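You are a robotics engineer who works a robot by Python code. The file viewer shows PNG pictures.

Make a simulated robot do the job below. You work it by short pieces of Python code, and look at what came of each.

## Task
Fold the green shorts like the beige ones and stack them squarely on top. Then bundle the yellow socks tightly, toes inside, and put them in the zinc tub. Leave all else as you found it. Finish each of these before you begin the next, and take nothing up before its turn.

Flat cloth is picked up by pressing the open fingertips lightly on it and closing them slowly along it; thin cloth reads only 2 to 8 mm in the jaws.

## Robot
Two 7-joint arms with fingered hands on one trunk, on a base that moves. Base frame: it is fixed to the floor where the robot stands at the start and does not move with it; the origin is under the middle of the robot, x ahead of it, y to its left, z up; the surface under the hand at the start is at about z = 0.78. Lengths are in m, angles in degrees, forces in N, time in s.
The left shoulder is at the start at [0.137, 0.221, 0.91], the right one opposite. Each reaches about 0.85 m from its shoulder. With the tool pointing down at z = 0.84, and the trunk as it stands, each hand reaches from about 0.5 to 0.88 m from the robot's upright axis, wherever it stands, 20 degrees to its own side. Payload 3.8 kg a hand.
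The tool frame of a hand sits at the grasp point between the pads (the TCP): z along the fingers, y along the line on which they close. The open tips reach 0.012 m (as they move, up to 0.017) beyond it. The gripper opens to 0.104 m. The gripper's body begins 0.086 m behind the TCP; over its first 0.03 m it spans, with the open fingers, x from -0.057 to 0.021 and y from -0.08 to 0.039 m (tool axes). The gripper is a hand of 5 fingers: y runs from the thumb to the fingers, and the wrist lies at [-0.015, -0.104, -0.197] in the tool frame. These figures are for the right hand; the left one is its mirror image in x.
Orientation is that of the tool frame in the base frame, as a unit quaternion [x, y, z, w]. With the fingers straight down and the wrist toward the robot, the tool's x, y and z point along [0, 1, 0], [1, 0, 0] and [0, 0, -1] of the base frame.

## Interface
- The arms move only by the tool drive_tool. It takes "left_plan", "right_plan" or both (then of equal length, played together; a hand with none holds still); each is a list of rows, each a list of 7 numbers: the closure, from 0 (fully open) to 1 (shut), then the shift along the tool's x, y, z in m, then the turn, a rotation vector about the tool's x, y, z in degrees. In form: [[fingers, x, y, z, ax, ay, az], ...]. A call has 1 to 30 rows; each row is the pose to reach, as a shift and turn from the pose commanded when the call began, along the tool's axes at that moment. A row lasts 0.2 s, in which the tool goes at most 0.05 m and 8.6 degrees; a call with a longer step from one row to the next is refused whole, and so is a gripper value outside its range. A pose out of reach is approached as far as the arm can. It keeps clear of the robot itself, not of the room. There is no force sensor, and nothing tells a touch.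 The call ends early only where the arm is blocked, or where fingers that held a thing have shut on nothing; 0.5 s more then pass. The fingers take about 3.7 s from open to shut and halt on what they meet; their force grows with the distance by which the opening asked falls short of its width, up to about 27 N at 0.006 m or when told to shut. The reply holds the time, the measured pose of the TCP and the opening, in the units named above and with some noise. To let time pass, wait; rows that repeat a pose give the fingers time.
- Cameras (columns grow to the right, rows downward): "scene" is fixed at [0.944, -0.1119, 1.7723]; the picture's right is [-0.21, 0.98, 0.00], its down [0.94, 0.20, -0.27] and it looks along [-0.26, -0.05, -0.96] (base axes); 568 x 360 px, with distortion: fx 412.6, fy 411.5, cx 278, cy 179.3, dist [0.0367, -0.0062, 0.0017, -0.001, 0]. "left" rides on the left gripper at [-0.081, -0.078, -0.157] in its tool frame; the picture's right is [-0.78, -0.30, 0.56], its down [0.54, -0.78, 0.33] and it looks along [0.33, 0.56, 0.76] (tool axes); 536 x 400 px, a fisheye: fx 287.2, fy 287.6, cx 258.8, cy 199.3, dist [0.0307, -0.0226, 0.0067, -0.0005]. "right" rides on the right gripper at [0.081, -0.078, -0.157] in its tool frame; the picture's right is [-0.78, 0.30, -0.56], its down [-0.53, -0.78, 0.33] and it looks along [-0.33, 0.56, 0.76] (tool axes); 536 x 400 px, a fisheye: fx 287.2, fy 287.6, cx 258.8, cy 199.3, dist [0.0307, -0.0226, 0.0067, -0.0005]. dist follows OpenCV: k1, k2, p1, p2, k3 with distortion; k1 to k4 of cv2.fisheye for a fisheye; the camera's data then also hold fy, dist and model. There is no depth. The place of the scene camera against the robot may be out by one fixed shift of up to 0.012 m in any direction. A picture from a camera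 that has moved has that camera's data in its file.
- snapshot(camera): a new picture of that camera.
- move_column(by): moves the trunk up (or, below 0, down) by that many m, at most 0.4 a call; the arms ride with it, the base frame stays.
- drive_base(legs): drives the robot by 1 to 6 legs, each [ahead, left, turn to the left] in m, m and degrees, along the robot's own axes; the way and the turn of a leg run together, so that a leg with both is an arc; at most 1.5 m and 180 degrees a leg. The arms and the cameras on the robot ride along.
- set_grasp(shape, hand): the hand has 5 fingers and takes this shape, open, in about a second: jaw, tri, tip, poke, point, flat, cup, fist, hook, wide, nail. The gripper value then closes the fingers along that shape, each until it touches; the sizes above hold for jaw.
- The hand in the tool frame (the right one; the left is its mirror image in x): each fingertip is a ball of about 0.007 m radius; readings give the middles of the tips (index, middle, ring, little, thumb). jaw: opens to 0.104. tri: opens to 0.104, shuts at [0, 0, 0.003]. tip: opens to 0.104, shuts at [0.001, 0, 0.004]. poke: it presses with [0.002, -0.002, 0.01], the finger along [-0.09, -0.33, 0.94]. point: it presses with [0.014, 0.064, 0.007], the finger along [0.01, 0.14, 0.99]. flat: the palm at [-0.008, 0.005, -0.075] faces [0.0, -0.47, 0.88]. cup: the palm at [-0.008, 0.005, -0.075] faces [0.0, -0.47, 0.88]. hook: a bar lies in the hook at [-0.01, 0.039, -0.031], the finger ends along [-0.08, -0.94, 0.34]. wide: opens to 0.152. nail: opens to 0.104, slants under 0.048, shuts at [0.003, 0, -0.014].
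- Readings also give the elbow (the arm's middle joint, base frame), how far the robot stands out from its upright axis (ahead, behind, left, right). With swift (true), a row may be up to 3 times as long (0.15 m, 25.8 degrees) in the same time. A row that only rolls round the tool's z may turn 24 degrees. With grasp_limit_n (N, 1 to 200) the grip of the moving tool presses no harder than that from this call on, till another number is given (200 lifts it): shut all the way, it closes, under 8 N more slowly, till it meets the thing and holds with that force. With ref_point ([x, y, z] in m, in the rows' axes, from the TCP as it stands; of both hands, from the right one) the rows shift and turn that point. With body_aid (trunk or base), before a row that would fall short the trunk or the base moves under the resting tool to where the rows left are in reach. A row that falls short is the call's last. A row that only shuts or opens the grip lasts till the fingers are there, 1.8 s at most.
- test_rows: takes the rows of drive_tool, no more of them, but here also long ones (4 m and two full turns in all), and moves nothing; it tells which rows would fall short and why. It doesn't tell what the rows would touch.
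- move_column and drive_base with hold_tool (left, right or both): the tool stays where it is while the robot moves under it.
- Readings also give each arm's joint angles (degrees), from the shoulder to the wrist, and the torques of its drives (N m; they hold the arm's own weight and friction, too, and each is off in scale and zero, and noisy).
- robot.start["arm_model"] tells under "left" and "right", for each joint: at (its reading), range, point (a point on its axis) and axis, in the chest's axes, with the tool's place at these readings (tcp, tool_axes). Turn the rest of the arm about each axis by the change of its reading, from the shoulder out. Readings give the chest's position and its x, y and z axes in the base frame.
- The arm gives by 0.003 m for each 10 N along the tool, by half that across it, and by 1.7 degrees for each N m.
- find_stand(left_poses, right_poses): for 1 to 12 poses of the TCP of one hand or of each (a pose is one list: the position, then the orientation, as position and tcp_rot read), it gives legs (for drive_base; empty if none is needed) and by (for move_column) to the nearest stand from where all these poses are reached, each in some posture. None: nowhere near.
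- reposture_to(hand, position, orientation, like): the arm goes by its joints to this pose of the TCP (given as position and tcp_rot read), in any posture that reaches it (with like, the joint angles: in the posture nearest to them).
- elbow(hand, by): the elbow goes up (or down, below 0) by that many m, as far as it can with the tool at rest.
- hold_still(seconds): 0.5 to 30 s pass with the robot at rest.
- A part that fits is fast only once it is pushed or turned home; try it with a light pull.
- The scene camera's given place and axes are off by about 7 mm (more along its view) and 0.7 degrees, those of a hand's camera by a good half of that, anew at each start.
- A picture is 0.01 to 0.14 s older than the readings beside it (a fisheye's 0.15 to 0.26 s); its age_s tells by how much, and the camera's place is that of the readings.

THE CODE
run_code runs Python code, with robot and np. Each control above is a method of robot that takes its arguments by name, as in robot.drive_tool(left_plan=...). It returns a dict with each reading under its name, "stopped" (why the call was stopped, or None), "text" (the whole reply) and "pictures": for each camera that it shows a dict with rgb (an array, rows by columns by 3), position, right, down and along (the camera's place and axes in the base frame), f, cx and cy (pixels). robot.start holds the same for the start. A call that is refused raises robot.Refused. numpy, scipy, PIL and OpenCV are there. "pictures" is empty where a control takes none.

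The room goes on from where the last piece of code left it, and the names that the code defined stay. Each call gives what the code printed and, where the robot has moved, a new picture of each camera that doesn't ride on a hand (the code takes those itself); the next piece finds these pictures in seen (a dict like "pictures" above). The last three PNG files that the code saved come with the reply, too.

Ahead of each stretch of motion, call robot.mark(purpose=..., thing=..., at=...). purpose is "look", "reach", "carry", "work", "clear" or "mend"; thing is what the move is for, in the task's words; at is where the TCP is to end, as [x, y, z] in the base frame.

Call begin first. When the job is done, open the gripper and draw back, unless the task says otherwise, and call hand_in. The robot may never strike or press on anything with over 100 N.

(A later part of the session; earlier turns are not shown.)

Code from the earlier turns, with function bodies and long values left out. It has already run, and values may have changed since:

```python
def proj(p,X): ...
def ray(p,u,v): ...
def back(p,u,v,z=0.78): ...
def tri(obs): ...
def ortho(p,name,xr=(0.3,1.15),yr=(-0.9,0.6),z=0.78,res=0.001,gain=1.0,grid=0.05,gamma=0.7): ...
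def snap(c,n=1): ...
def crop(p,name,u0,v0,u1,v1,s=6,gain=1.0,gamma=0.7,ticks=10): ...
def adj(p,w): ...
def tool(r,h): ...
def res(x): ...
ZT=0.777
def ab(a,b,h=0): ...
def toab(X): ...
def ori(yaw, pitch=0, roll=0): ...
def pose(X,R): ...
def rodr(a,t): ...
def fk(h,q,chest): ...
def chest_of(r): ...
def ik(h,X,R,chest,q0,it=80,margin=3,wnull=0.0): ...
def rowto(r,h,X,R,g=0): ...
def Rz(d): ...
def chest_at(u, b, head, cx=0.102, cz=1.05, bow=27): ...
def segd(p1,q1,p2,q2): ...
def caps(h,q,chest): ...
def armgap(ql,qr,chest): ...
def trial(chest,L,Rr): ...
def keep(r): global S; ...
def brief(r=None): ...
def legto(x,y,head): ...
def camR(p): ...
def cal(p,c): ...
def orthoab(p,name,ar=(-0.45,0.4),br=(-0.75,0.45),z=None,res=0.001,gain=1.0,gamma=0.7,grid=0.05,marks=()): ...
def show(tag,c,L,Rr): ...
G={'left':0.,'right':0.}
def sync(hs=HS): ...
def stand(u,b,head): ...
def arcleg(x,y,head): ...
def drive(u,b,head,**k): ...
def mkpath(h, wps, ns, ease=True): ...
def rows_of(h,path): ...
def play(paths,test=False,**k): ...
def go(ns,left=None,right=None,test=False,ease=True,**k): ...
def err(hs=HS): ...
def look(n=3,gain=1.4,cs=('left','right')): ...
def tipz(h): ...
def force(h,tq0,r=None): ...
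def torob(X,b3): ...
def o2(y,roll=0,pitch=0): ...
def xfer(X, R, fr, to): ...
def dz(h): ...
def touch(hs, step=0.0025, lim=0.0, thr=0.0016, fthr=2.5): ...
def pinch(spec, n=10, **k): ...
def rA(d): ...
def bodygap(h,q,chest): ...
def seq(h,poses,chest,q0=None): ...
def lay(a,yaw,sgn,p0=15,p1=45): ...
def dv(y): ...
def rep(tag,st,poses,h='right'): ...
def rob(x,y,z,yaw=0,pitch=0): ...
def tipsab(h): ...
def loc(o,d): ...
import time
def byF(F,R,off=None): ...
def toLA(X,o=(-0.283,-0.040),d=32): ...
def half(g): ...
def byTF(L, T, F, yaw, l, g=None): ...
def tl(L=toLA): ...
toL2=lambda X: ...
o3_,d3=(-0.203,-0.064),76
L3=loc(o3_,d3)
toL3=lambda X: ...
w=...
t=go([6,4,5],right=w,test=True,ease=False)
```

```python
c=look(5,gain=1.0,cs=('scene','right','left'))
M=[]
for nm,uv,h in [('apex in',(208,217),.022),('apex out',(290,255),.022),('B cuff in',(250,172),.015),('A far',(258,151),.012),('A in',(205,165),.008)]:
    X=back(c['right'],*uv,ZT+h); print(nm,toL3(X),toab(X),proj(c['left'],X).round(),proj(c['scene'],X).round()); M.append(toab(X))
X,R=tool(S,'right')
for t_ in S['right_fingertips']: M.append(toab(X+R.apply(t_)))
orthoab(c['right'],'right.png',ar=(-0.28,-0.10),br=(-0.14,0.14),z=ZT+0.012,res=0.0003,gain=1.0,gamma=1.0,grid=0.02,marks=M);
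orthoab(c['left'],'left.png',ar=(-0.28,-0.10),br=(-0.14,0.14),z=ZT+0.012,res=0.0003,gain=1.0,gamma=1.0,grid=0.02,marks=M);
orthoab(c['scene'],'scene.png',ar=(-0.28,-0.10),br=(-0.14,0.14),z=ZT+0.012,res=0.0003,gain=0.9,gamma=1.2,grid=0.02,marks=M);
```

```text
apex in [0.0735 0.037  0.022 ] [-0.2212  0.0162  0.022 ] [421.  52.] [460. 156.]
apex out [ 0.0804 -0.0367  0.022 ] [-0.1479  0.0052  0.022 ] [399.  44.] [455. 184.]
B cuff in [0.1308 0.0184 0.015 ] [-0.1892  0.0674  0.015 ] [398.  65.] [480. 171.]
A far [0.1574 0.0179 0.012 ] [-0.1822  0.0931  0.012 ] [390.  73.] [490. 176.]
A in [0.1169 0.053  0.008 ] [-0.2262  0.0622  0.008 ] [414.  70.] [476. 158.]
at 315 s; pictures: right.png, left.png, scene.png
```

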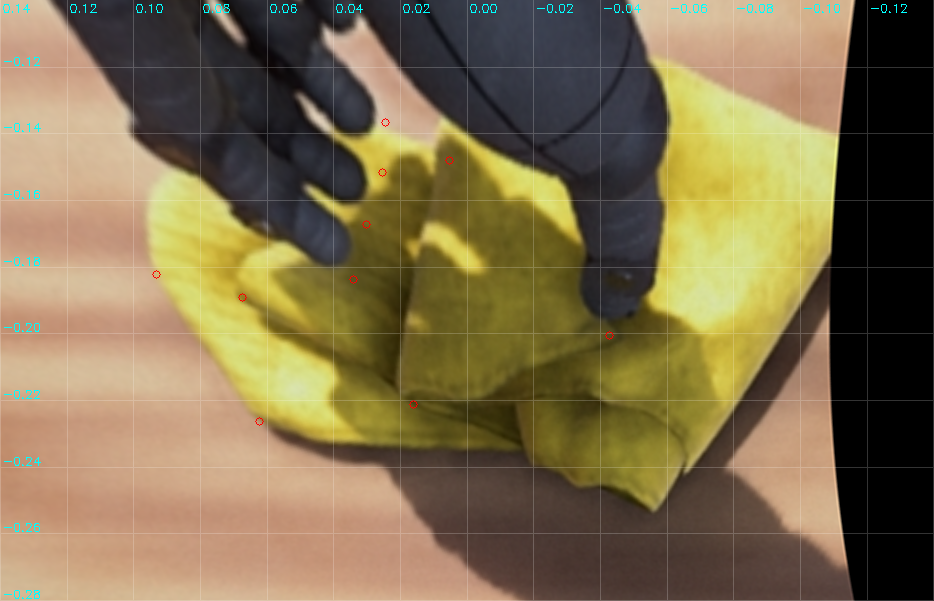

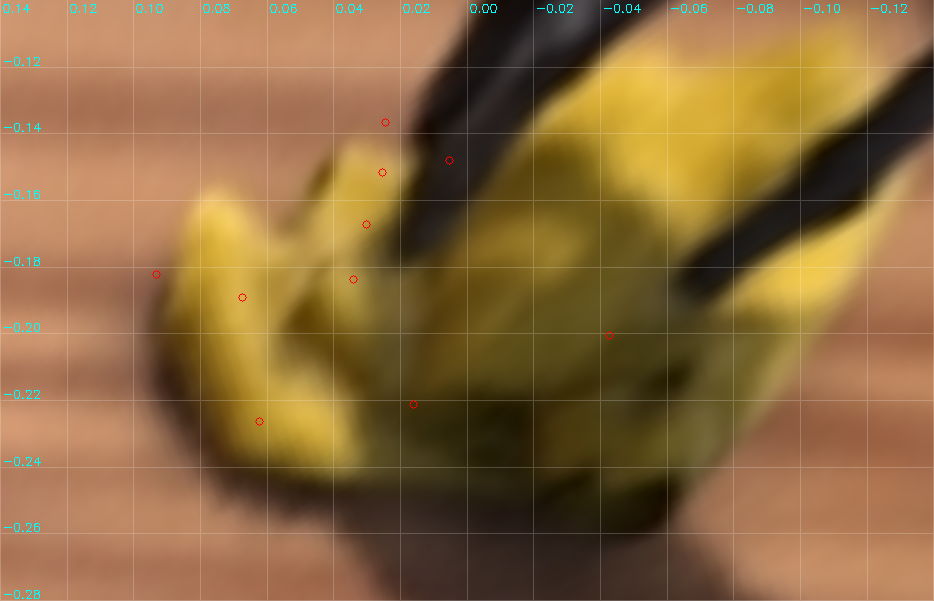

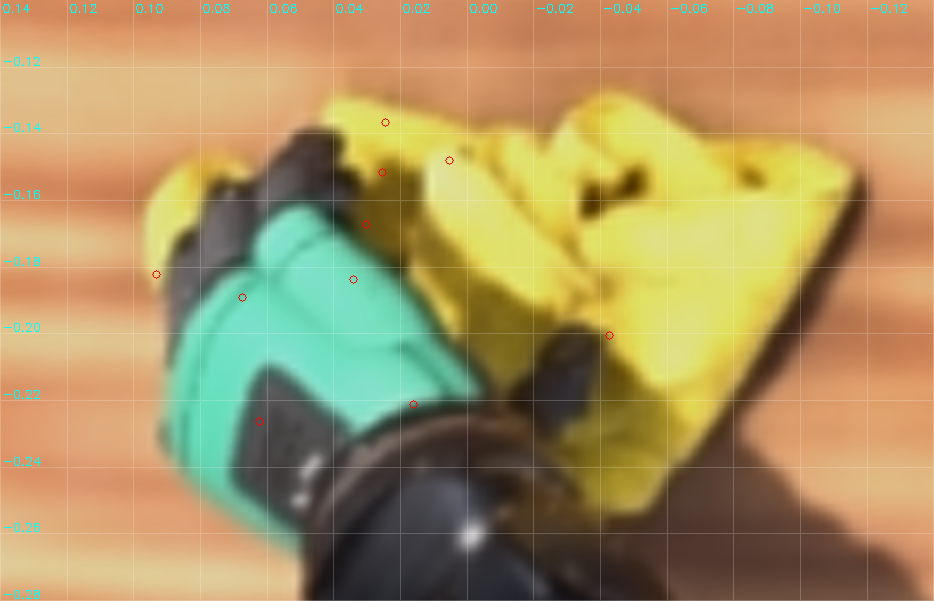

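```python
w=[byTF(L3,(0.045,0.052),(0.120,0.048),76,0.003),byTF(L3,(0.090,0.042),(0.152,0.041),76,0.006),byTF(L3,(0.090,0.022),(0.152,0.021),76,0.006)]
t=go([3,3,2],right=w,test=True)
if 'every row' in t:
    robot.mark(purpose='mend',thing='yellow socks',at=w[-1][0].tolist())
    go([3,3,2],right=w); tq=S['right_joint torques']
    go(3,right=byTF(L3,(0.090,0.0085),(0.152,0.0085),76,0.006),ease=False)
    print(toL3(S['right_position']),S['right_grip_width'],force('right',tq)); tl(toL3)
    c=look(3,gain=1.0,cs=('right','left'))
    crop(c['left'],'left.png',350,0,480,90,s=8,gain=1.0,gamma=0.9)
    crop(c['right'],'right.png',110,120,380,400,s=3,gain=1.0,gamma=0.9)
```

```text
right max step 0.02 0.9
every row is in reach
right fingertips at the last pose, as now bent (base frame): [[0.551, 0.341, 0.798], [0.568, 0.338, 0.798], [0.584, 0.337, 0.801], [0.599, 0.337, 0.815], [0.546, 0.262, 0.801]]
[0.1209 0.0071 0.015 ] 0.0462 [ 0.4 -0.6  4.6]
[[ 0.1515  0.0123  0.0111]
 [ 0.1519 -0.0039  0.0107]
 [ 0.1526 -0.0212  0.0137]
 [ 0.1538 -0.0349  0.0258]
 [ 0.0904  0.0076  0.0121]]
at 322 s; pictures: scene, left.png, right.png
```

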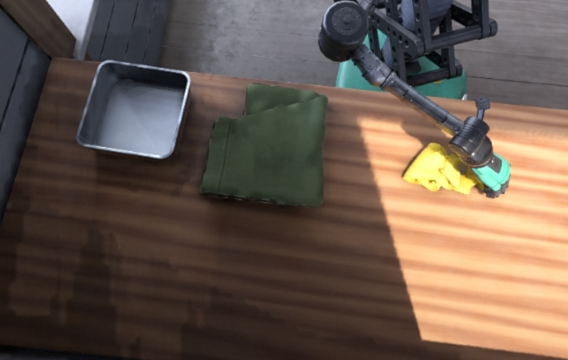

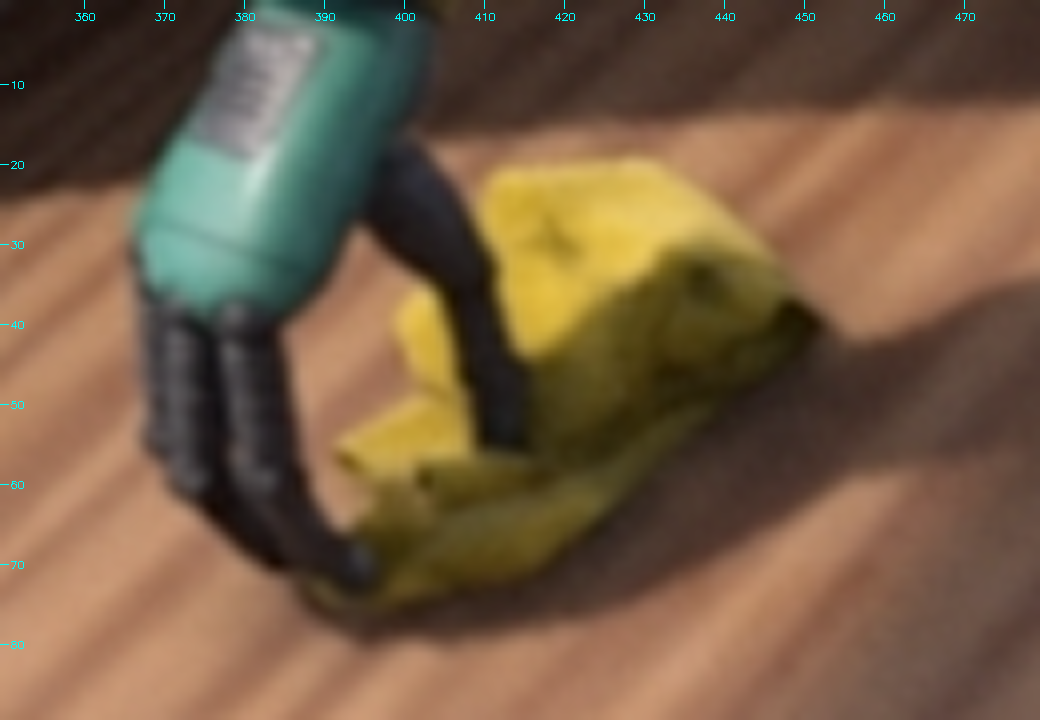

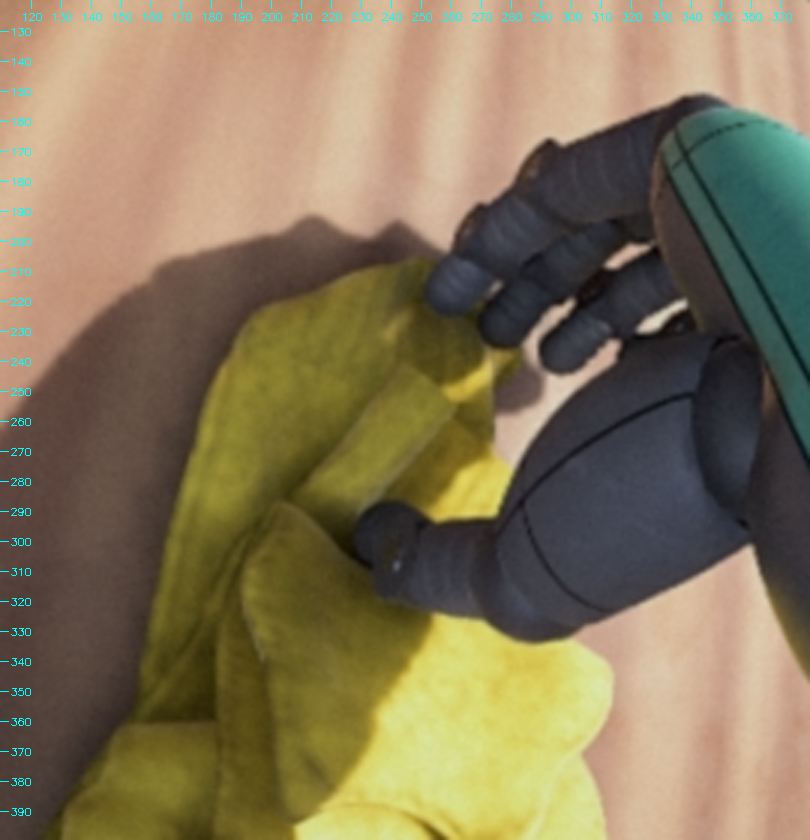

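```python
pinch({'right':-0.012},n=10,grasp_limit_n=12)
print(toL3(S['right_position']),S['right_grip_width']); tl(toL3)
if S['right_grip_width']>0.003:
    w=[(ab(-0.18,0.035,0.08),o2(76,0,4),1.0),(ab(-0.185,-0.01,0.20),o2(76,0,10),1.0)]
    go([3,5],right=w); print(toab(S['right_position']),S['right_grip_width'])
c=look(3,gain=1.0,cs=('scene','right','left'))
crop(c['scene'],'scene.png',380,60,560,220,s=5,gain=0.9,gamma=1.2)
crop(c['left'],'left.png',320,0,490,90,s=6,gain=1.0,gamma=0.9)
crop(c['right'],'right.png',40,160,380,400,s=3,gain=1.0,gamma=0.9)
```

```text
[0.1089 0.0064 0.0136] 0.0099
[[ 0.1204  0.0137  0.0095]
 [ 0.1213 -0.0045  0.0108]
 [ 0.1152 -0.0221  0.0135]
 [ 0.1176 -0.0358  0.0258]
 [ 0.103   0.008   0.0122]]
STOPPED stopped in row 7 (right hand): the held thing left the tool; the commanded pose is now the measured one
clock: 330.6
left_position: [0.2027, 0.6846, 1.0198]
left_tcp_rot: [0.771, 0.628, 0.064, 0.083]
left_grip_width: 0.0992
left_shape: jaw
left_fingertips: [[-0.0066, 0.0577, 0.0026], [0.0118, 0.0589, 0.0039], [0.028, 0.0589, -0.0002], [0.0433, 0.0564, -0.0188], [0.0002, -0.0598, 0.0019]]
left_joint angles: [57.2, 108.4, -28.6, 118.5, 129.8, -52.2, -26.7]
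left_joint torques: [6.38, 7.83, 7.55, -1.47, 0.5, 0.85, 0.06]
left_elbow: [-0.249, 0.6489, 1.1389]
right_position: [0.5526, 0.2548, 0.9388]
right_tcp_rot: [0.073, 0.995, 0.073, 0.007]
right_grip_width: 0.0009
right_shape: jaw
right_fingertips: [[0.0064, 0.0101, 0.0032], [-0.0106, 0.0035, 0.005], [-0.0285, 0.0002, 0.0001], [-0.0422, 0.0018, -0.0123], [0.0008, -0.0122, 0.0034]]
right_joint angles: [101.1, 69.5, -77.7, 101.6, 108.6, -57.5, -25.2]
right_joint torques: [12.76, 0.59, 8.49, -0.16, 0.24, 0.76, -0.06]
right_elbow: [0.3609, -0.143, 1.0638]
right joints allow a turn about the tool's z of: [190.0, -140.0]
trunk travel left (down, up): [-0.151, 0.305]
robot x, y, heading: [-0.0502, 0.1834, 27.9]
stands out: [0.62, 0.37, 0.57, 0.55]
chest position: [-0.0161, 0.2041, 1.0731]
chest axes: [[0.856, 0.4578, -0.2403], [-0.4716, 0.8818, 0.0002], [0.2119, 0.1132, 0.9707]]
stopped in row 7 (right hand): the held thing left the tool; the commanded pose is now the measured one
[-0.1842  0.0081  0.1618] 0.0009
at 331 s; pictures: scene, scene.png, left.png, right.png
```

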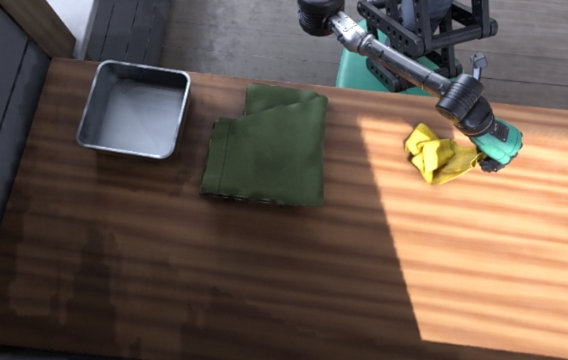

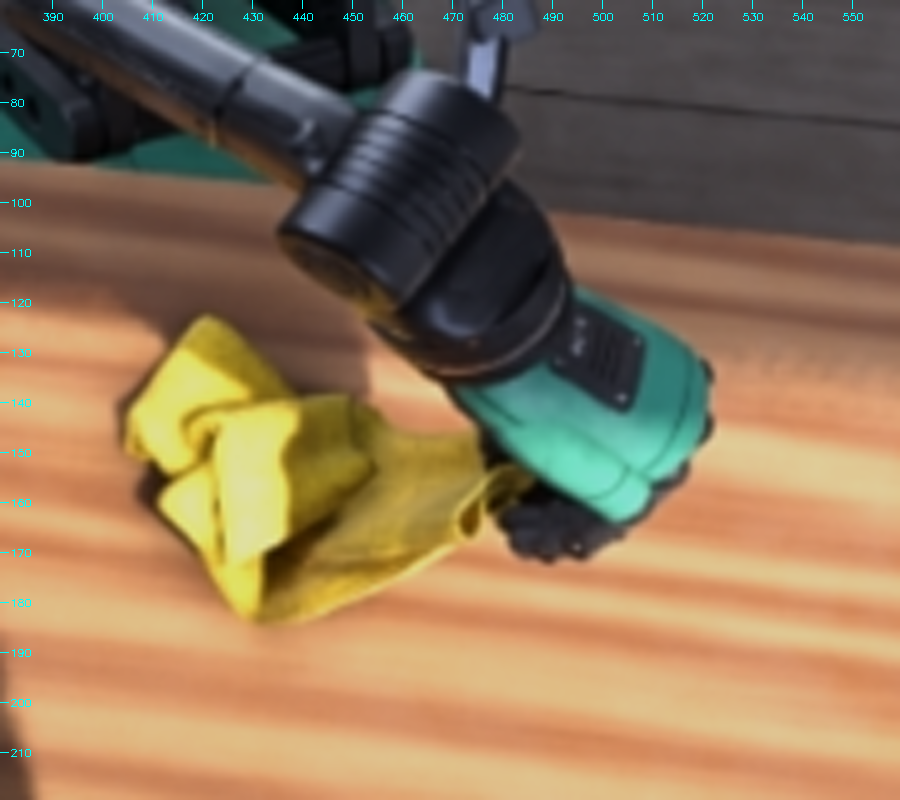

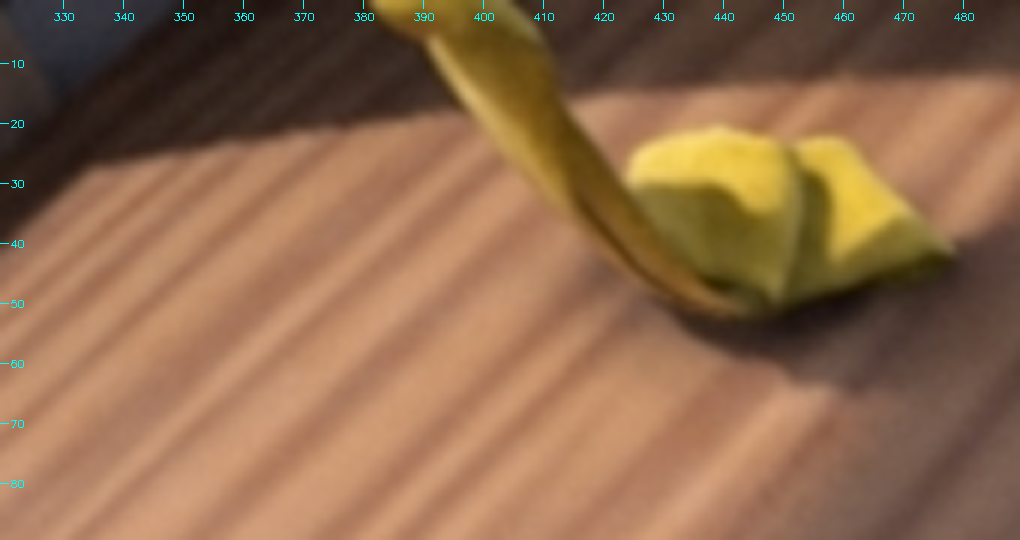

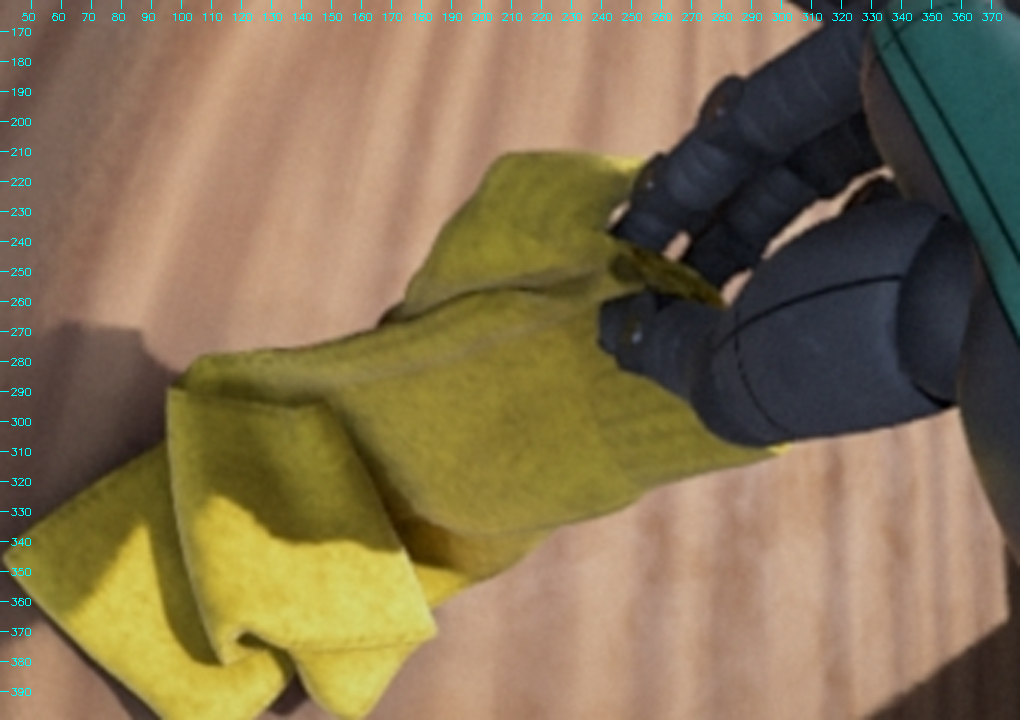

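```python
G['right']=1.0
w=[(ab(-0.205,-0.04,0.28),o2(78,0,14),1.0),(ab(-0.21,-0.06,0.41),o2(80,0,20),1.0)]
t=go([5,5],right=w,test=True)
if 'every row' in t:
    go([5,5],right=w); brief(); print(S['right_fingertips'])
c=look(3,gain=1.0,cs=('scene','right','left'))
crop(c['scene'],'scene.png',370,40,560,200,s=5,gain=0.9,gamma=1.0)
crop(c['left'],'left.png',320,0,500,90,s=6,gain=1.0,gamma=0.9)
crop(c['right'],'right.png',40,160,380,400,s=3,gain=1.0,gamma=0.9)
```

```text
right max step 0.0319 1.6
every row is in reach
right fingertips at the last pose, as now bent (base frame): [[0.528, 0.196, 1.186], [0.546, 0.192, 1.184], [0.562, 0.183, 1.186], [0.576, 0.18, 1.199], [0.532, 0.179, 1.181]]
left [0.2032, 0.685, 1.0194] ab [-0.4891  0.4709  0.2424] w 0.0992 q [57.2, 108.4, -28.6, 118.5, 129.7, -52.1, -26.7] elb [-0.2489, 0.65, 1.139]
right [0.5338, 0.185, 1.1866] ab [-0.2098 -0.0595  0.4096] w 0.0 q [118.6, 67.6, -60.8, 85.6, 123.8, -83.2, -26.0] elb [0.3581, -0.142, 1.112]
base [-0.0501, 0.1834, 27.9] chest [-0.0156, 0.2045, 1.073] [0.8558, 0.4577, -0.241] t 334.0 [0.57, 0.37, 0.57, 0.55]
[[0.0067, 0.0095, 0.004], [-0.0122, 0.0049, 0.005], [-0.0285, -0.0004, 0.0004], [-0.0422, 0.0018, -0.0123], [0.0006, -0.0081, 0.0028]]
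at 338 s; pictures: scene, scene.png, left.png, right.png
```

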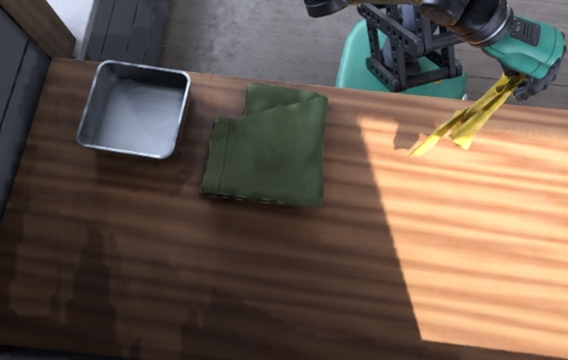

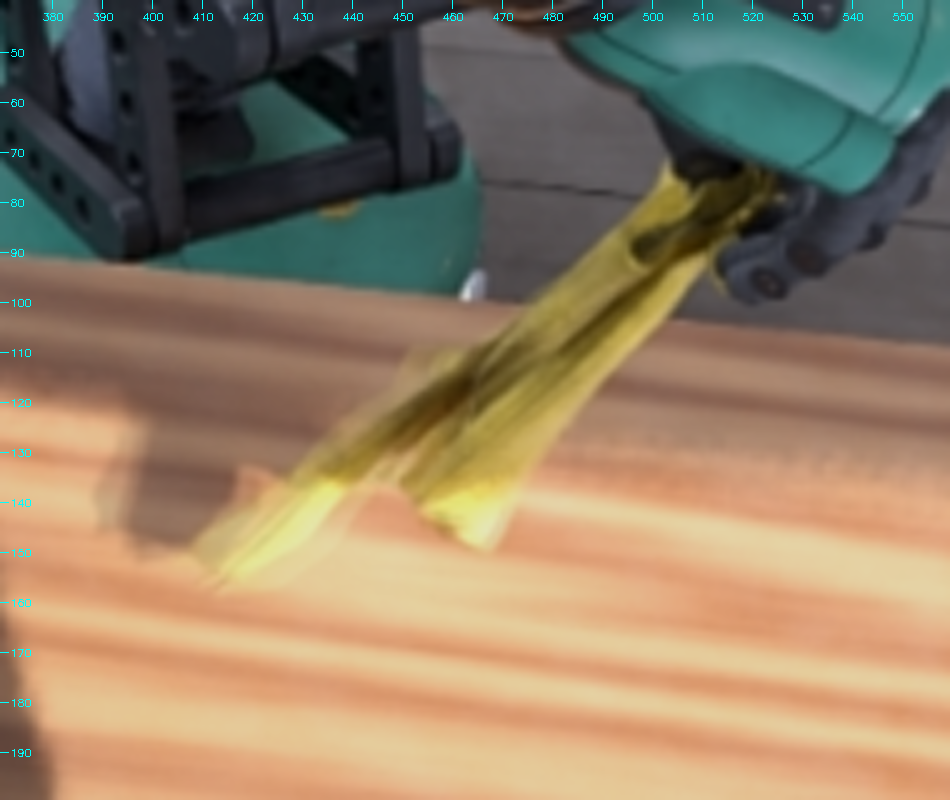

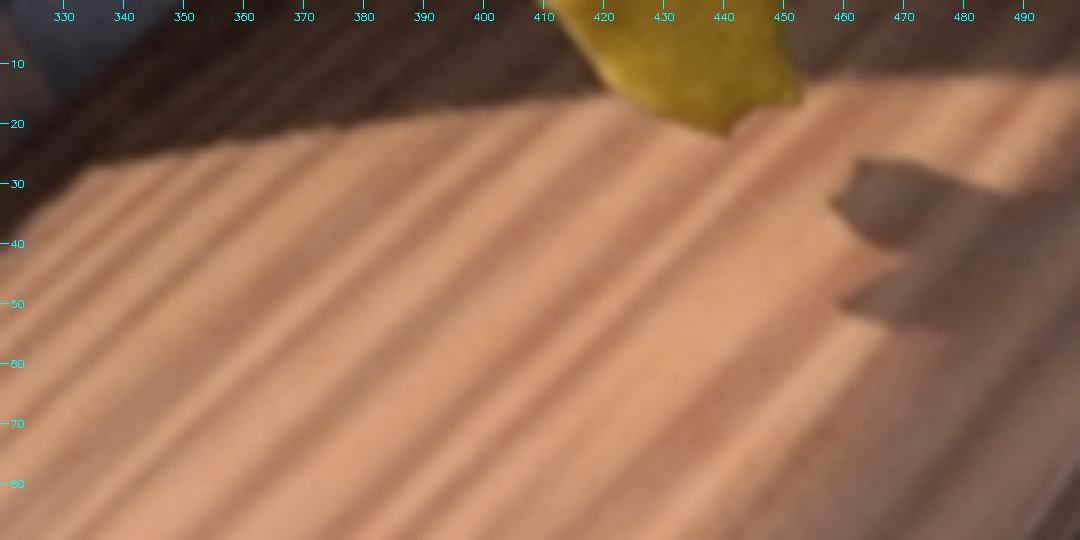

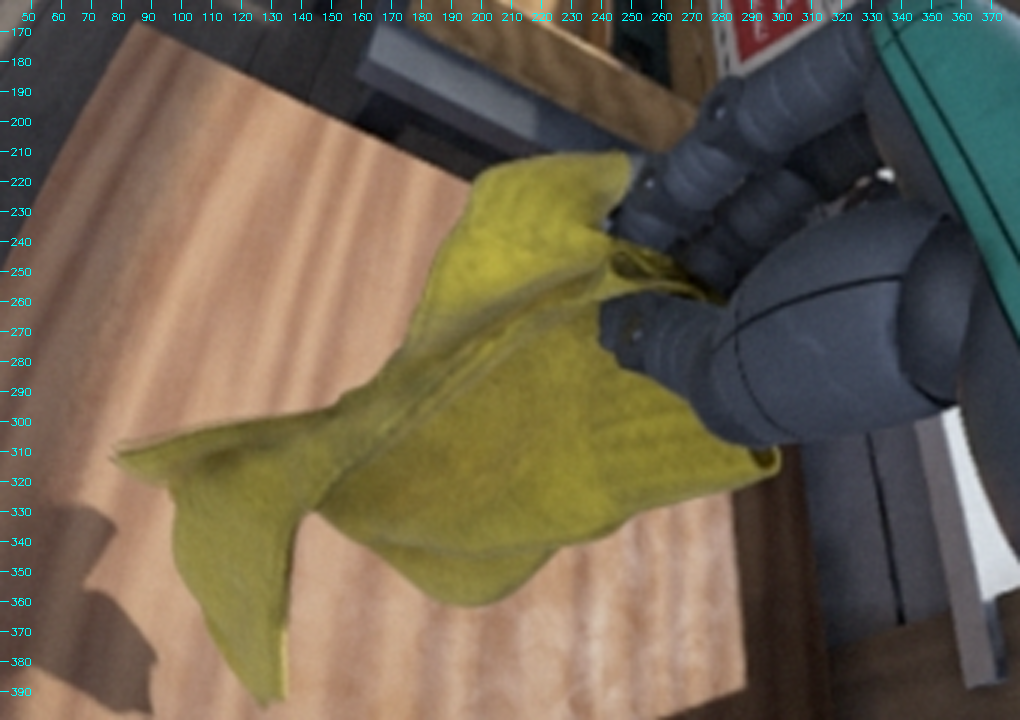

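```python
time.sleep(2.5)
c=look(2,gain=1.0,cs=('scene','right','left'))
crop(c['scene'],'scene.png',380,50,550,180,s=6,gain=0.95,gamma=1.0)
crop(c['left'],'left.png',370,0,500,70,s=8,gain=1.3,gamma=0.8)
crop(c['right'],'right.png',40,190,320,400,s=4,gain=1.1,gamma=1.0)
print(S['clock'])
```

```text
334.0
at 338 s; pictures: scene.png, left.png, right.png
```

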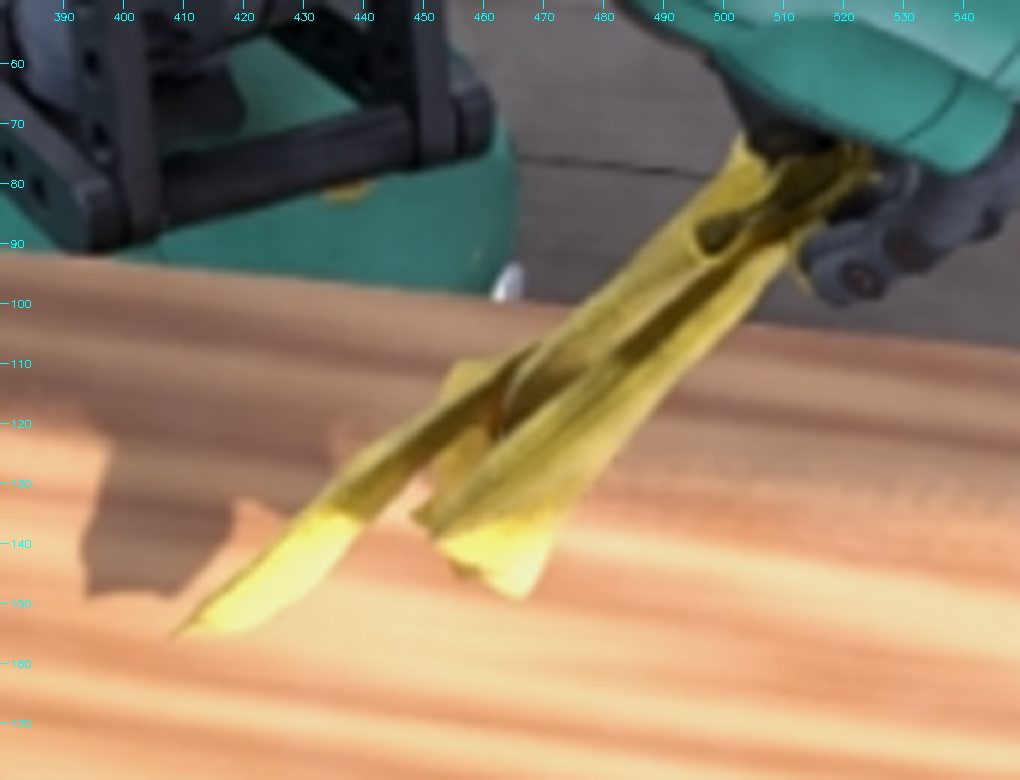

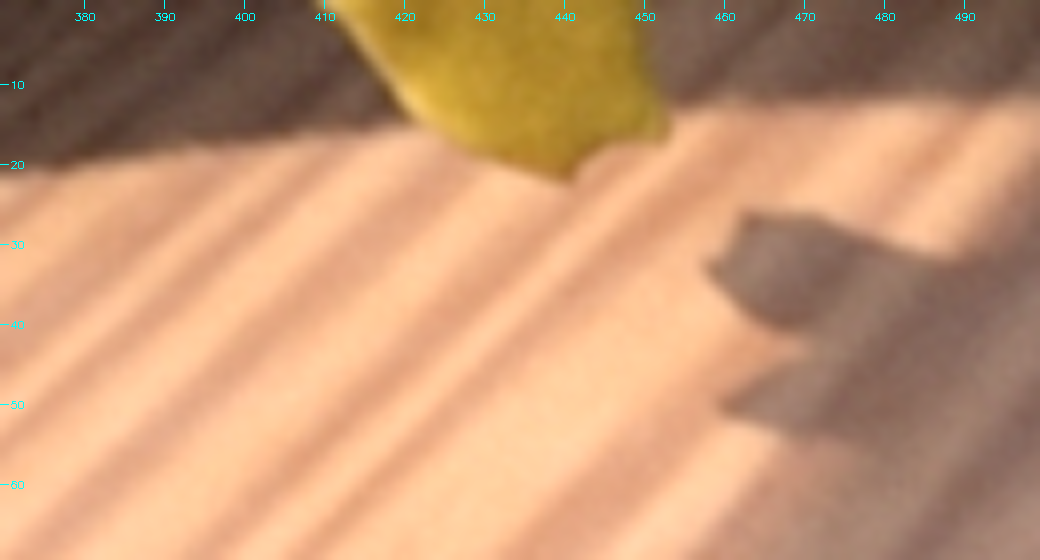

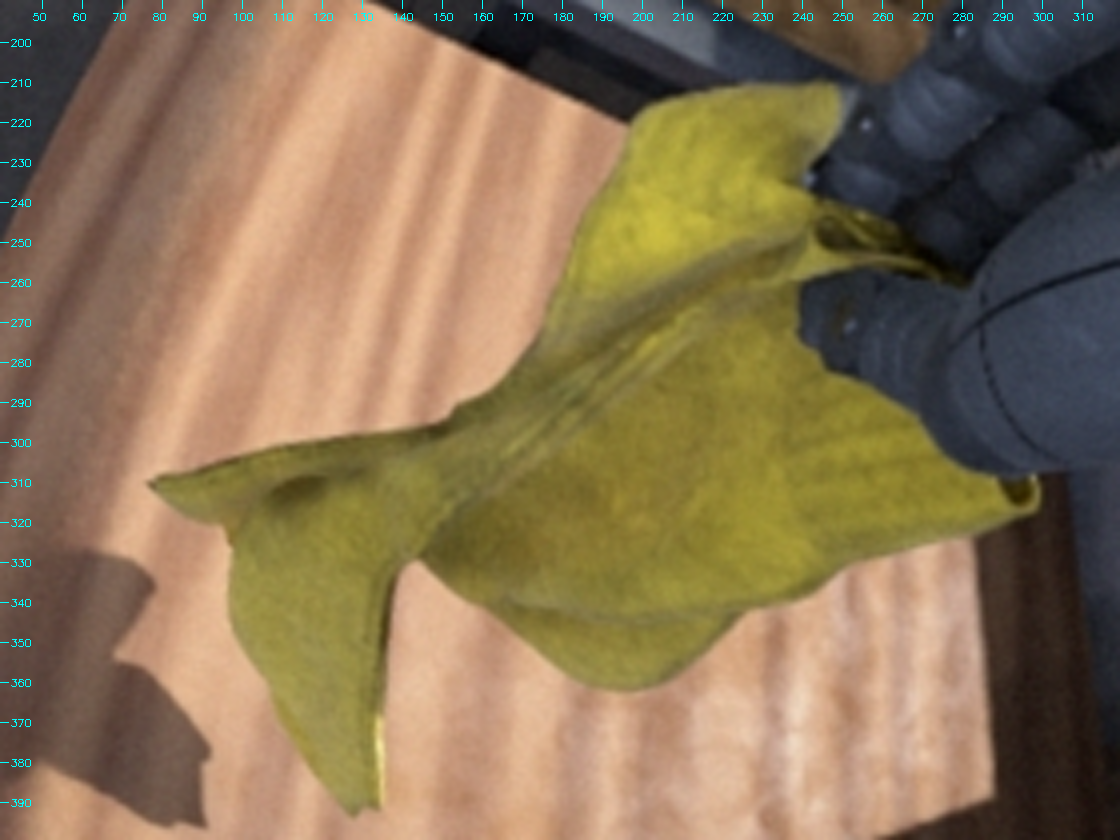

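```python
for nm,obs in [('B1',[('scene',408,155),('right',128,393)]),('B2',[('scene',408,155),('left',453,17)]),('B3',[('left',441,22),('right',128,393)]),('B3b',[('left',441,22),('right',110,368)]),('B4',[('left',453,17),('right',128,393)]),('B5',[('left',441,22),('scene',418,155)]),
               ('A',[('scene',455,110),('right',77,310)]),('A2',[('scene',448,135),('right',97,322)]),('heel',[('scene',466,149),('right',197,362)]),('heel2',[('scene',452,139),('right',197,362)])]:
    X,e=tri([(c[k],u,v) for k,u,v in obs]); print(nm,toab(X),np.round(e,4),{k:proj(c[k],X).round().tolist() for k in c})
```

```text
B1 [-0.1893 -0.1254  0.0757] [0. 0.] {'scene': [408.0, 155.0], 'right': [128.0, 393.0], 'left': [433.0, -1.0]}
B2 [-0.2186 -0.1194  0.0281] [0.0137 0.0137] {'scene': [405.0, 150.0], 'right': [103.0, 386.0], 'left': [448.0, 19.0]}
B3 [-0.1803 -0.1237  0.0122] [0.0089 0.0089] {'scene': [401.0, 167.0], 'right': [123.0, 394.0], 'left': [437.0, 22.0]}
B3b [-0.2159 -0.0881  0.0363] [0.0022 0.0022] {'scene': [419.0, 152.0], 'right': [109.0, 368.0], 'left': [440.0, 22.0]}
B4 [-0.1987 -0.1317  0.0272] [0.024 0.024] {'scene': [399.0, 158.0], 'right': [114.0, 396.0], 'left': [443.0, 16.0]}
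B5 [-0.2115 -0.091   0.0325] [0.0039 0.0039] {'scene': [417.0, 154.0], 'right': [111.0, 371.0], 'left': [439.0, 22.0]}
A [-0.2925 -0.0361  0.1224] [0.0001 0.0001] {'scene': [455.0, 110.0], 'right': [77.0, 310.0], 'left': [448.0, 2.0]}
A2 [-0.2543 -0.0274  0.0661] [0.002 0.002] {'scene': [449.0, 135.0], 'right': [96.0, 323.0], 'left': [438.0, 26.0]}
heel [-0.1535 -0.0777  0.2359] [0.0144 0.0144] {'scene': [458.0, 148.0], 'right': [201.0, 351.0], 'left': [382.0, -53.0]}
heel2 [-0.1651 -0.0949  0.2489] [0.0008 0.0008] {'scene': [452.0, 139.0], 'right': [197.0, 361.0], 'left': [387.0, -62.0]}
at 338 s; pictures: none, as the robot has not moved
```

```python
w=[(ab(-0.30,-0.15,0.40),o2(72,0,20),1.0),(ab(-0.29,-0.15,0.352),o2(70,0,20),1.0),(ab(-0.165,-0.105,0.335),o2(68,0,18),1.0)]
t=go([6,3,7],right=w,test=True)
if 'every row' in t:
    robot.mark(purpose='mend',thing='yellow socks',at=w[-1][0].tolist())
    go([6,3,7],right=w); brief(); print(S['right_fingertips'])
    time.sleep(1.0)
    c=look(2,gain=1.0,cs=('scene','right','left'))
    crop(c['scene'],'scene.png',350,60,520,200,s=6,gain=0.95,gamma=1.0)
    crop(c['left'],'left.png',380,0,520,70,s=8,gain=1.3,gamma=0.8)
    crop(c['right'],'right.png',20,190,320,400,s=4,gain=1.1,gamma=1.0)
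```

```text
right max step 0.0263 1.6
every row is in reach
right fingertips at the last pose, as now bent (base frame): [[0.579, 0.156, 1.111], [0.596, 0.147, 1.109], [0.61, 0.137, 1.111], [0.623, 0.131, 1.124], [0.58, 0.139, 1.107]]
left [0.2033, 0.685, 1.0195] ab [-0.489   0.4709  0.2425] w 0.0992 q [57.2, 108.4, -28.6, 118.5, 129.7, -52.2, -26.7] elb [-0.2489, 0.65, 1.139]
right [0.5829, 0.1452, 1.1116] ab [-0.1649 -0.1039  0.3346] w 0.0 q [112.3, 77.5, -65.3, 90.9, 118.8, -74.1, -26.7] elb [0.3311, -0.177, 1.089]
base [-0.0501, 0.1834, 27.9] chest [-0.0152, 0.2045, 1.0729] [0.8558, 0.4576, -0.2411] t 341.2 [0.58, 0.37, 0.57, 0.56]
[[0.0067, 0.0095, 0.004], [-0.0122, 0.0049, 0.005], [-0.0285, -0.0004, 0.0004], [-0.0422, 0.0018, -0.0123], [0.0006, -0.0081, 0.0028]]
at 343 s; pictures: scene, scene.png, left.png, right.png
```

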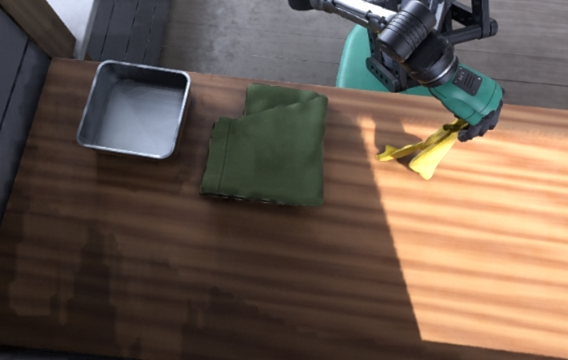

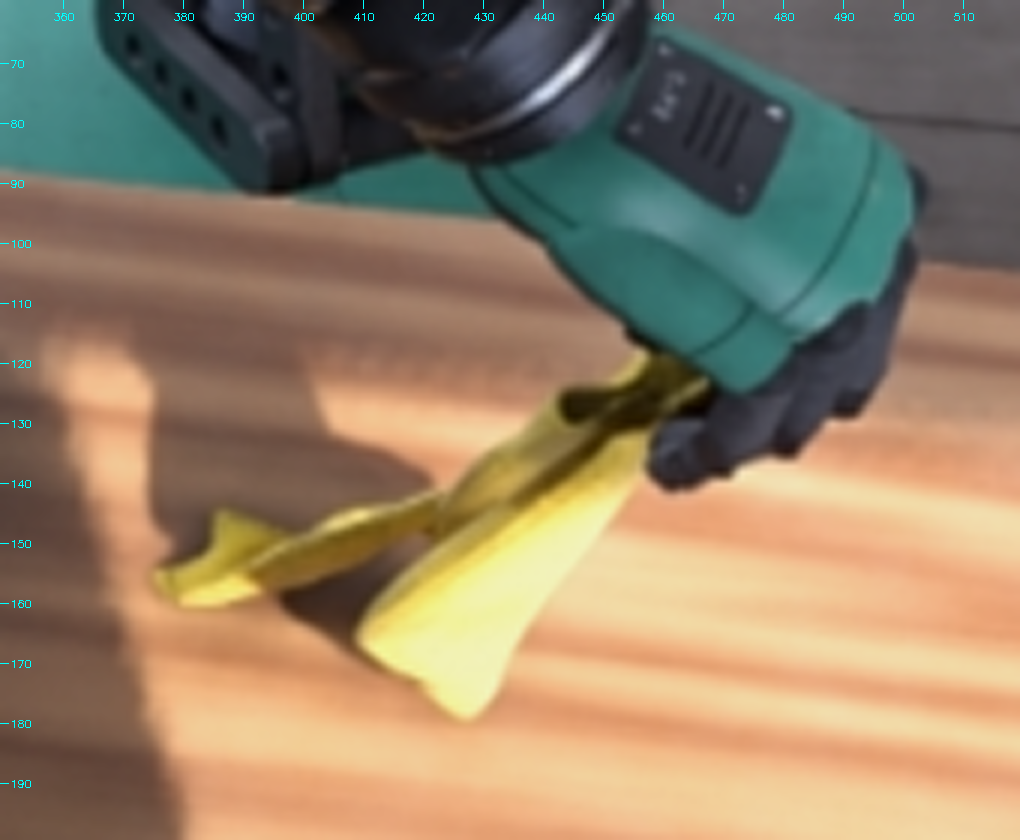

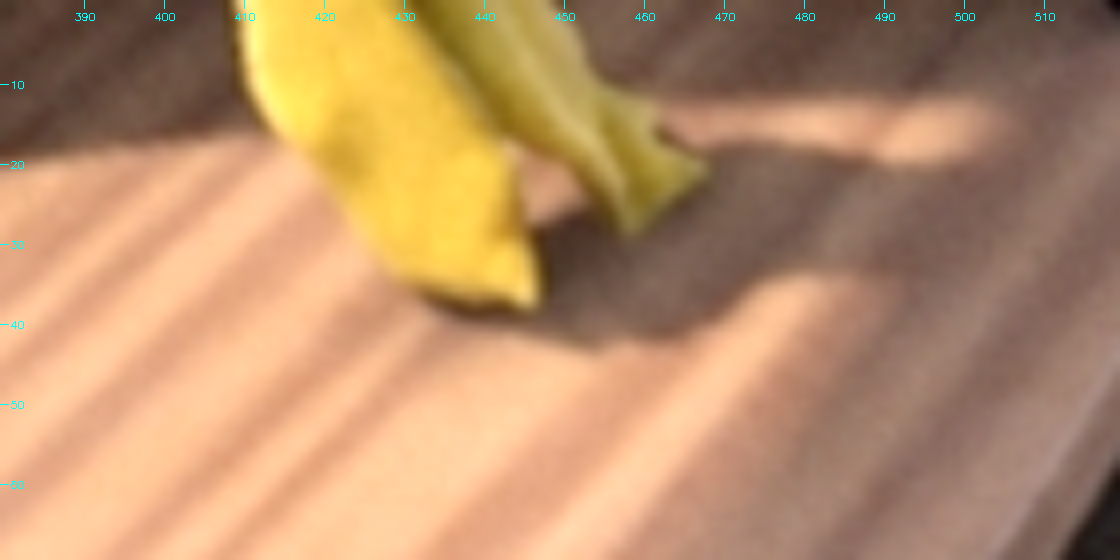

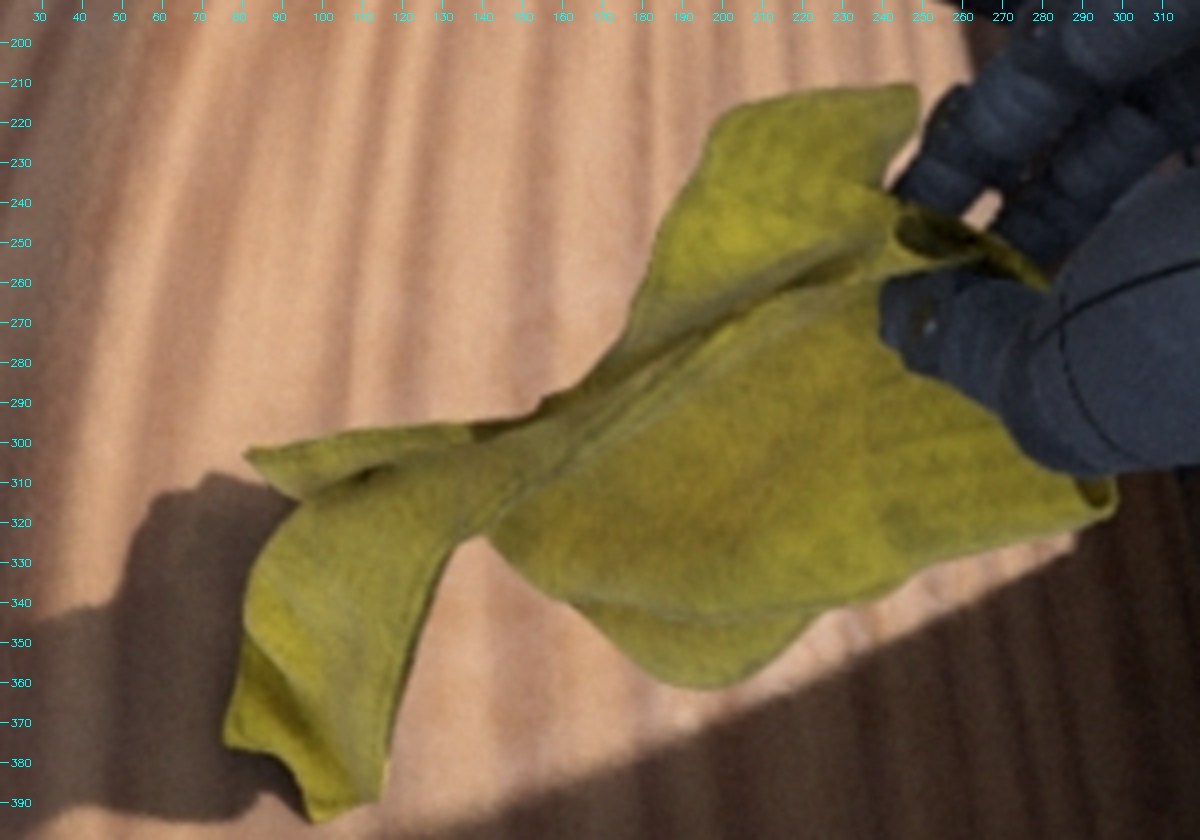

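```python
def u2(d): return np.array([np.cos(np.radians(d)),np.sin(np.radians(d))])
c0=chest_of(S); q0=np.array(S['right_joint angles'])
for yaw,toe in [(135,(-0.33,-0.05)),(125,(-0.33,0.0)),(115,(-0.31,0.04)),(125,(-0.30,-0.03))]:
    f=yaw+57-180; heel=np.array(toe)+0.18*u2(f); end=heel+0.15*u2(yaw+180)
    poses=[(ab(*(np.array(toe)+0.06*u2(f)),0.34),o2(yaw,0,15)),(ab(*heel,0.17),o2(yaw,0,8)),(ab(*end,0.04),o2(yaw,0,10)),(ab(*(np.array(toe)+0.05*u2(f)),0.012),o2(f,0,3))]
    q=q0; out=[]
    for X,R in poses:
        q,e,pts=ik('right',X,R,c0,q,it=80,margin=3); out.append((round(e*1e3),q.round().astype(int).tolist()))
    print(yaw,f,heel.round(2),end.round(2)); [print('   ',o) for o in out]
for nm,obs in [('B horn1',[('scene',385,145),('right',76,376)]),('B horn2',[('scene',374,156),('right',98,395)]),('A in',[('left',446,37),('right',80,303)]),('A in2',[('scene',410,145),('right',80,303)]),('A in3',[('scene',410,145),('left',443,17)])]:
    X,e=tri([(c[k],u,v) for k,u,v in obs]); print(nm,toab(X),np.round(e,4),{k:proj(c[k],X).round().tolist() for k in c})
print(toab(back(c['left'],446,37,ZT+.004)),toab(back(c['left'],432,37,ZT+.004)))
```

```text
135 12 [-0.15 -0.01] [-0.05 -0.12]
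    (0, [112, 53, -64, 75, 143, -110, -64])
    (0, [103, 38, -72, 47, 124, -109, -92])
    (54, [98, 36, -83, 20, 123, -106, -123])
    (0, [85, 77, -88, 139, 34, -73, 82])
125 2 [-0.15  0.01] [-0.06 -0.12]
    (0, [112, 53, -64, 79, 140, -100, -56])
    (0, [102, 41, -73, 53, 125, -100, -83])
    (32, [94, 36, -70, 20, 115, -105, -115])
    (0, [72, 62, -74, 134, 31, -91, 89])
115 -8 [-0.13  0.01] [-0.07 -0.12]
    (0, [113, 52, -65, 79, 135, -92, -50])
    (0, [102, 42, -73, 54, 124, -93, -76])
    (16, [97, 30, -71, 5, 116, -104, -115])
    (191, [95, -16, -114, 5, 78, -98, 57])
125 2 [-0.12 -0.02] [-0.03 -0.15]
    (0, [113, 53, -64, 71, 139, -106, -61])
    (0, [104, 36, -73, 37, 122, -107, -92])
    (55, [97, 32, -70, 7, 111, -106, -123])
    (216, [97, -2, -102, 5, 83, -93, 30])
B horn1 [-0.239  -0.1626 -0.0003] [0.0008 0.0008] {'scene': [385.0, 145.0], 'right': [76.0, 376.0], 'left': [465.0, 22.0]}
B horn2 [-0.2069 -0.1886 -0.0023] [0.0009 0.0009] {'scene': [374.0, 156.0], 'right': [98.0, 394.0], 'left': [459.0, 16.0]}
A in [-0.24   -0.057   0.0179] [0.0029 0.0029] {'scene': [429.0, 146.0], 'right': [78.0, 304.0], 'left': [445.0, 37.0]}
A in2 [-0.2388 -0.0815  0.0235] [0.0234 0.0234] {'scene': [420.0, 145.0], 'right': [79.0, 319.0], 'left': [448.0, 29.0]}
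A in3 [-0.223  -0.1074  0.0424] [0.0067 0.0067] {'scene': [412.0, 147.0], 'right': [91.0, 336.0], 'left': [446.0, 16.0]}
[-0.2289 -0.0759  0.004 ] [-0.1941 -0.0661  0.004 ]
at 343 s; pictures: none, as the robot has not moved
```

```python
w=[(ab(-0.16,-0.11,0.348),o2(100,0,12),1.0),(ab(-0.14,-0.12,0.345),o2(130,0,6),1.0)]
t=go([5,6],right=w,test=True)
if 'every row' in t:
    go([5,6],right=w); brief()
    time.sleep(1.0)
    c=look(2,gain=1.0,cs=('scene','right','left'))
    crop(c['scene'],'scene.png',340,70,510,210,s=6,gain=0.95,gamma=1.0)
    crop(c['left'],'left.png',380,0,520,70,s=8,gain=1.3,gamma=0.8)
    crop(c['right'],'right.png',20,190,320,400,s=4,gain=1.1,gamma=1.0)
```

```text
right max step 0.0045 8.0
right hand would fall short: row 9, 10, 11 (row 9: joint 5, 6 at its end (1 is at the shoulder); short by 0.004 m and 3.0 degrees; no clear posture reaches the last pose from here; it does with the base 0.1 m ahead and 0.0 to the left; it does with the tool turned by [21.0, -21.0, -3.0] degrees about the base axes; with body_aid the robot looks for a place from which the rows are in reach)
right fingertips at the last pose, as now bent (base frame): [[0.598, 0.134, 1.119], [0.614, 0.145, 1.117], [0.629, 0.152, 1.121], [0.638, 0.163, 1.134], [0.614, 0.126, 1.118]]
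at 343 s; pictures: scene
```

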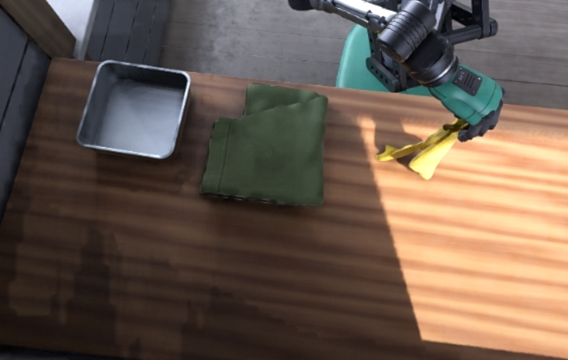

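```python
for roll,p in [(-20,0),(-30,0),(-30,-12),(-40,-10)]:
    poses=[(ab(-0.14,-0.12,0.345),o2(128,roll,p)),(ab(-0.05,-0.125,0.19),o2(128,roll,p)),(ab(0.04,-0.21,0.06),o2(128,roll,p))]
    q=q0; out=[]
    for X,R in poses:
        q,e,pts=ik('right',X,R,c0,q,it=80,margin=3); out.append((round(e*1e3),q.round().astype(int).tolist(),toab(pts[3]).round(2)))
    print(roll,p,o2(128,roll,p).apply([0,0,1]).round(2)); [print('   ',o) for o in out]
```

```text
-20 0 [ 0.25  0.24 -0.94]
    (0, [119, 54, -64, 55, 119, -112, -91], array([-0.38, -0.31,  0.35]))
    (0, [108, 42, -70, 27, 113, -105, -118], array([-0.35, -0.25,  0.31]))
    (64, [100, 37, -63, 5, 102, -95, -142], array([-0.35, -0.26,  0.27]))
-30 0 [ 0.36  0.35 -0.87]
    (0, [115, 62, -62, 67, 122, -102, -94], array([-0.4 , -0.34,  0.33]))
    (0, [102, 54, -67, 47, 120, -94, -117], array([-0.37, -0.3 ,  0.29]))
    (50, [93, 46, -58, 20, 109, -90, -142], array([-0.35, -0.23,  0.28]))
-30 -12 [ 0.49  0.22 -0.85]
    (0, [118, 62, -63, 73, 114, -103, -94], array([-0.4 , -0.34,  0.34]))
    (0, [103, 58, -68, 59, 111, -89, -114], array([-0.38, -0.32,  0.29]))
    (29, [99, 37, -64, 5, 103, -88, -151], array([-0.35, -0.26,  0.26]))
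-40 -10 [ 0.56  0.35 -0.75]
    (0, [113, 69, -61, 80, 118, -93, -99], array([-0.42, -0.37,  0.32]))
    (0, [98, 64, -67, 67, 118, -81, -120], array([-0.4 , -0.35,  0.28]))
    (22, [97, 39, -61, 5, 110, -87, -159], array([-0.36, -0.27,  0.25]))
at 343 s; pictures: none, as the robot has not moved
```

```python
w=[(ab(-0.16,-0.11,0.346),o2(98,-14,8),1.0),(ab(-0.14,-0.12,0.342),o2(126,-25,-3),1.0)]
t=go([6,6],right=w,test=True)
if 'every row' in t:
    go([6,6],right=w); brief()
    time.sleep(1.0)
    c=look(2,gain=1.0,cs=('scene','right','left'))
    crop(c['scene'],'scene.png',340,70,510,210,s=6,gain=0.95,gamma=1.0)
    crop(c['left'],'left.png',380,0,520,70,s=8,gain=1.3,gamma=0.8)
    crop(c['right'],'right.png',20,150,320,400,s=4,gain=1.1,gamma=1.0)
```

```text
right max step 0.0045 6.6
every row is in reach
right fingertips at the last pose, as now bent (base frame): [[0.6, 0.136, 1.112], [0.616, 0.145, 1.119], [0.628, 0.15, 1.13], [0.632, 0.157, 1.147], [0.615, 0.126, 1.116]]
left [0.2034, 0.6851, 1.0194] ab [-0.4889  0.471   0.2424] w 0.0992 q [57.1, 108.4, -28.6, 118.5, 129.7, -52.1, -26.7] elb [-0.2489, 0.65, 1.139]
right [0.6095, 0.1322, 1.1188] ab [-0.1398 -0.1195  0.3418] w 0.0 q [118.4, 59.3, -65.7, 65.3, 119.5, -104.4, -90.3] elb [0.3789, -0.1041, 1.1188]
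base [-0.0501, 0.1834, 27.9] chest [-0.0153, 0.2045, 1.0733] [0.8559, 0.4577, -0.2407] t 345.7 [0.6, 0.37, 0.57, 0.52]
at 347 s; pictures: scene, scene.png, left.png, right.png
```

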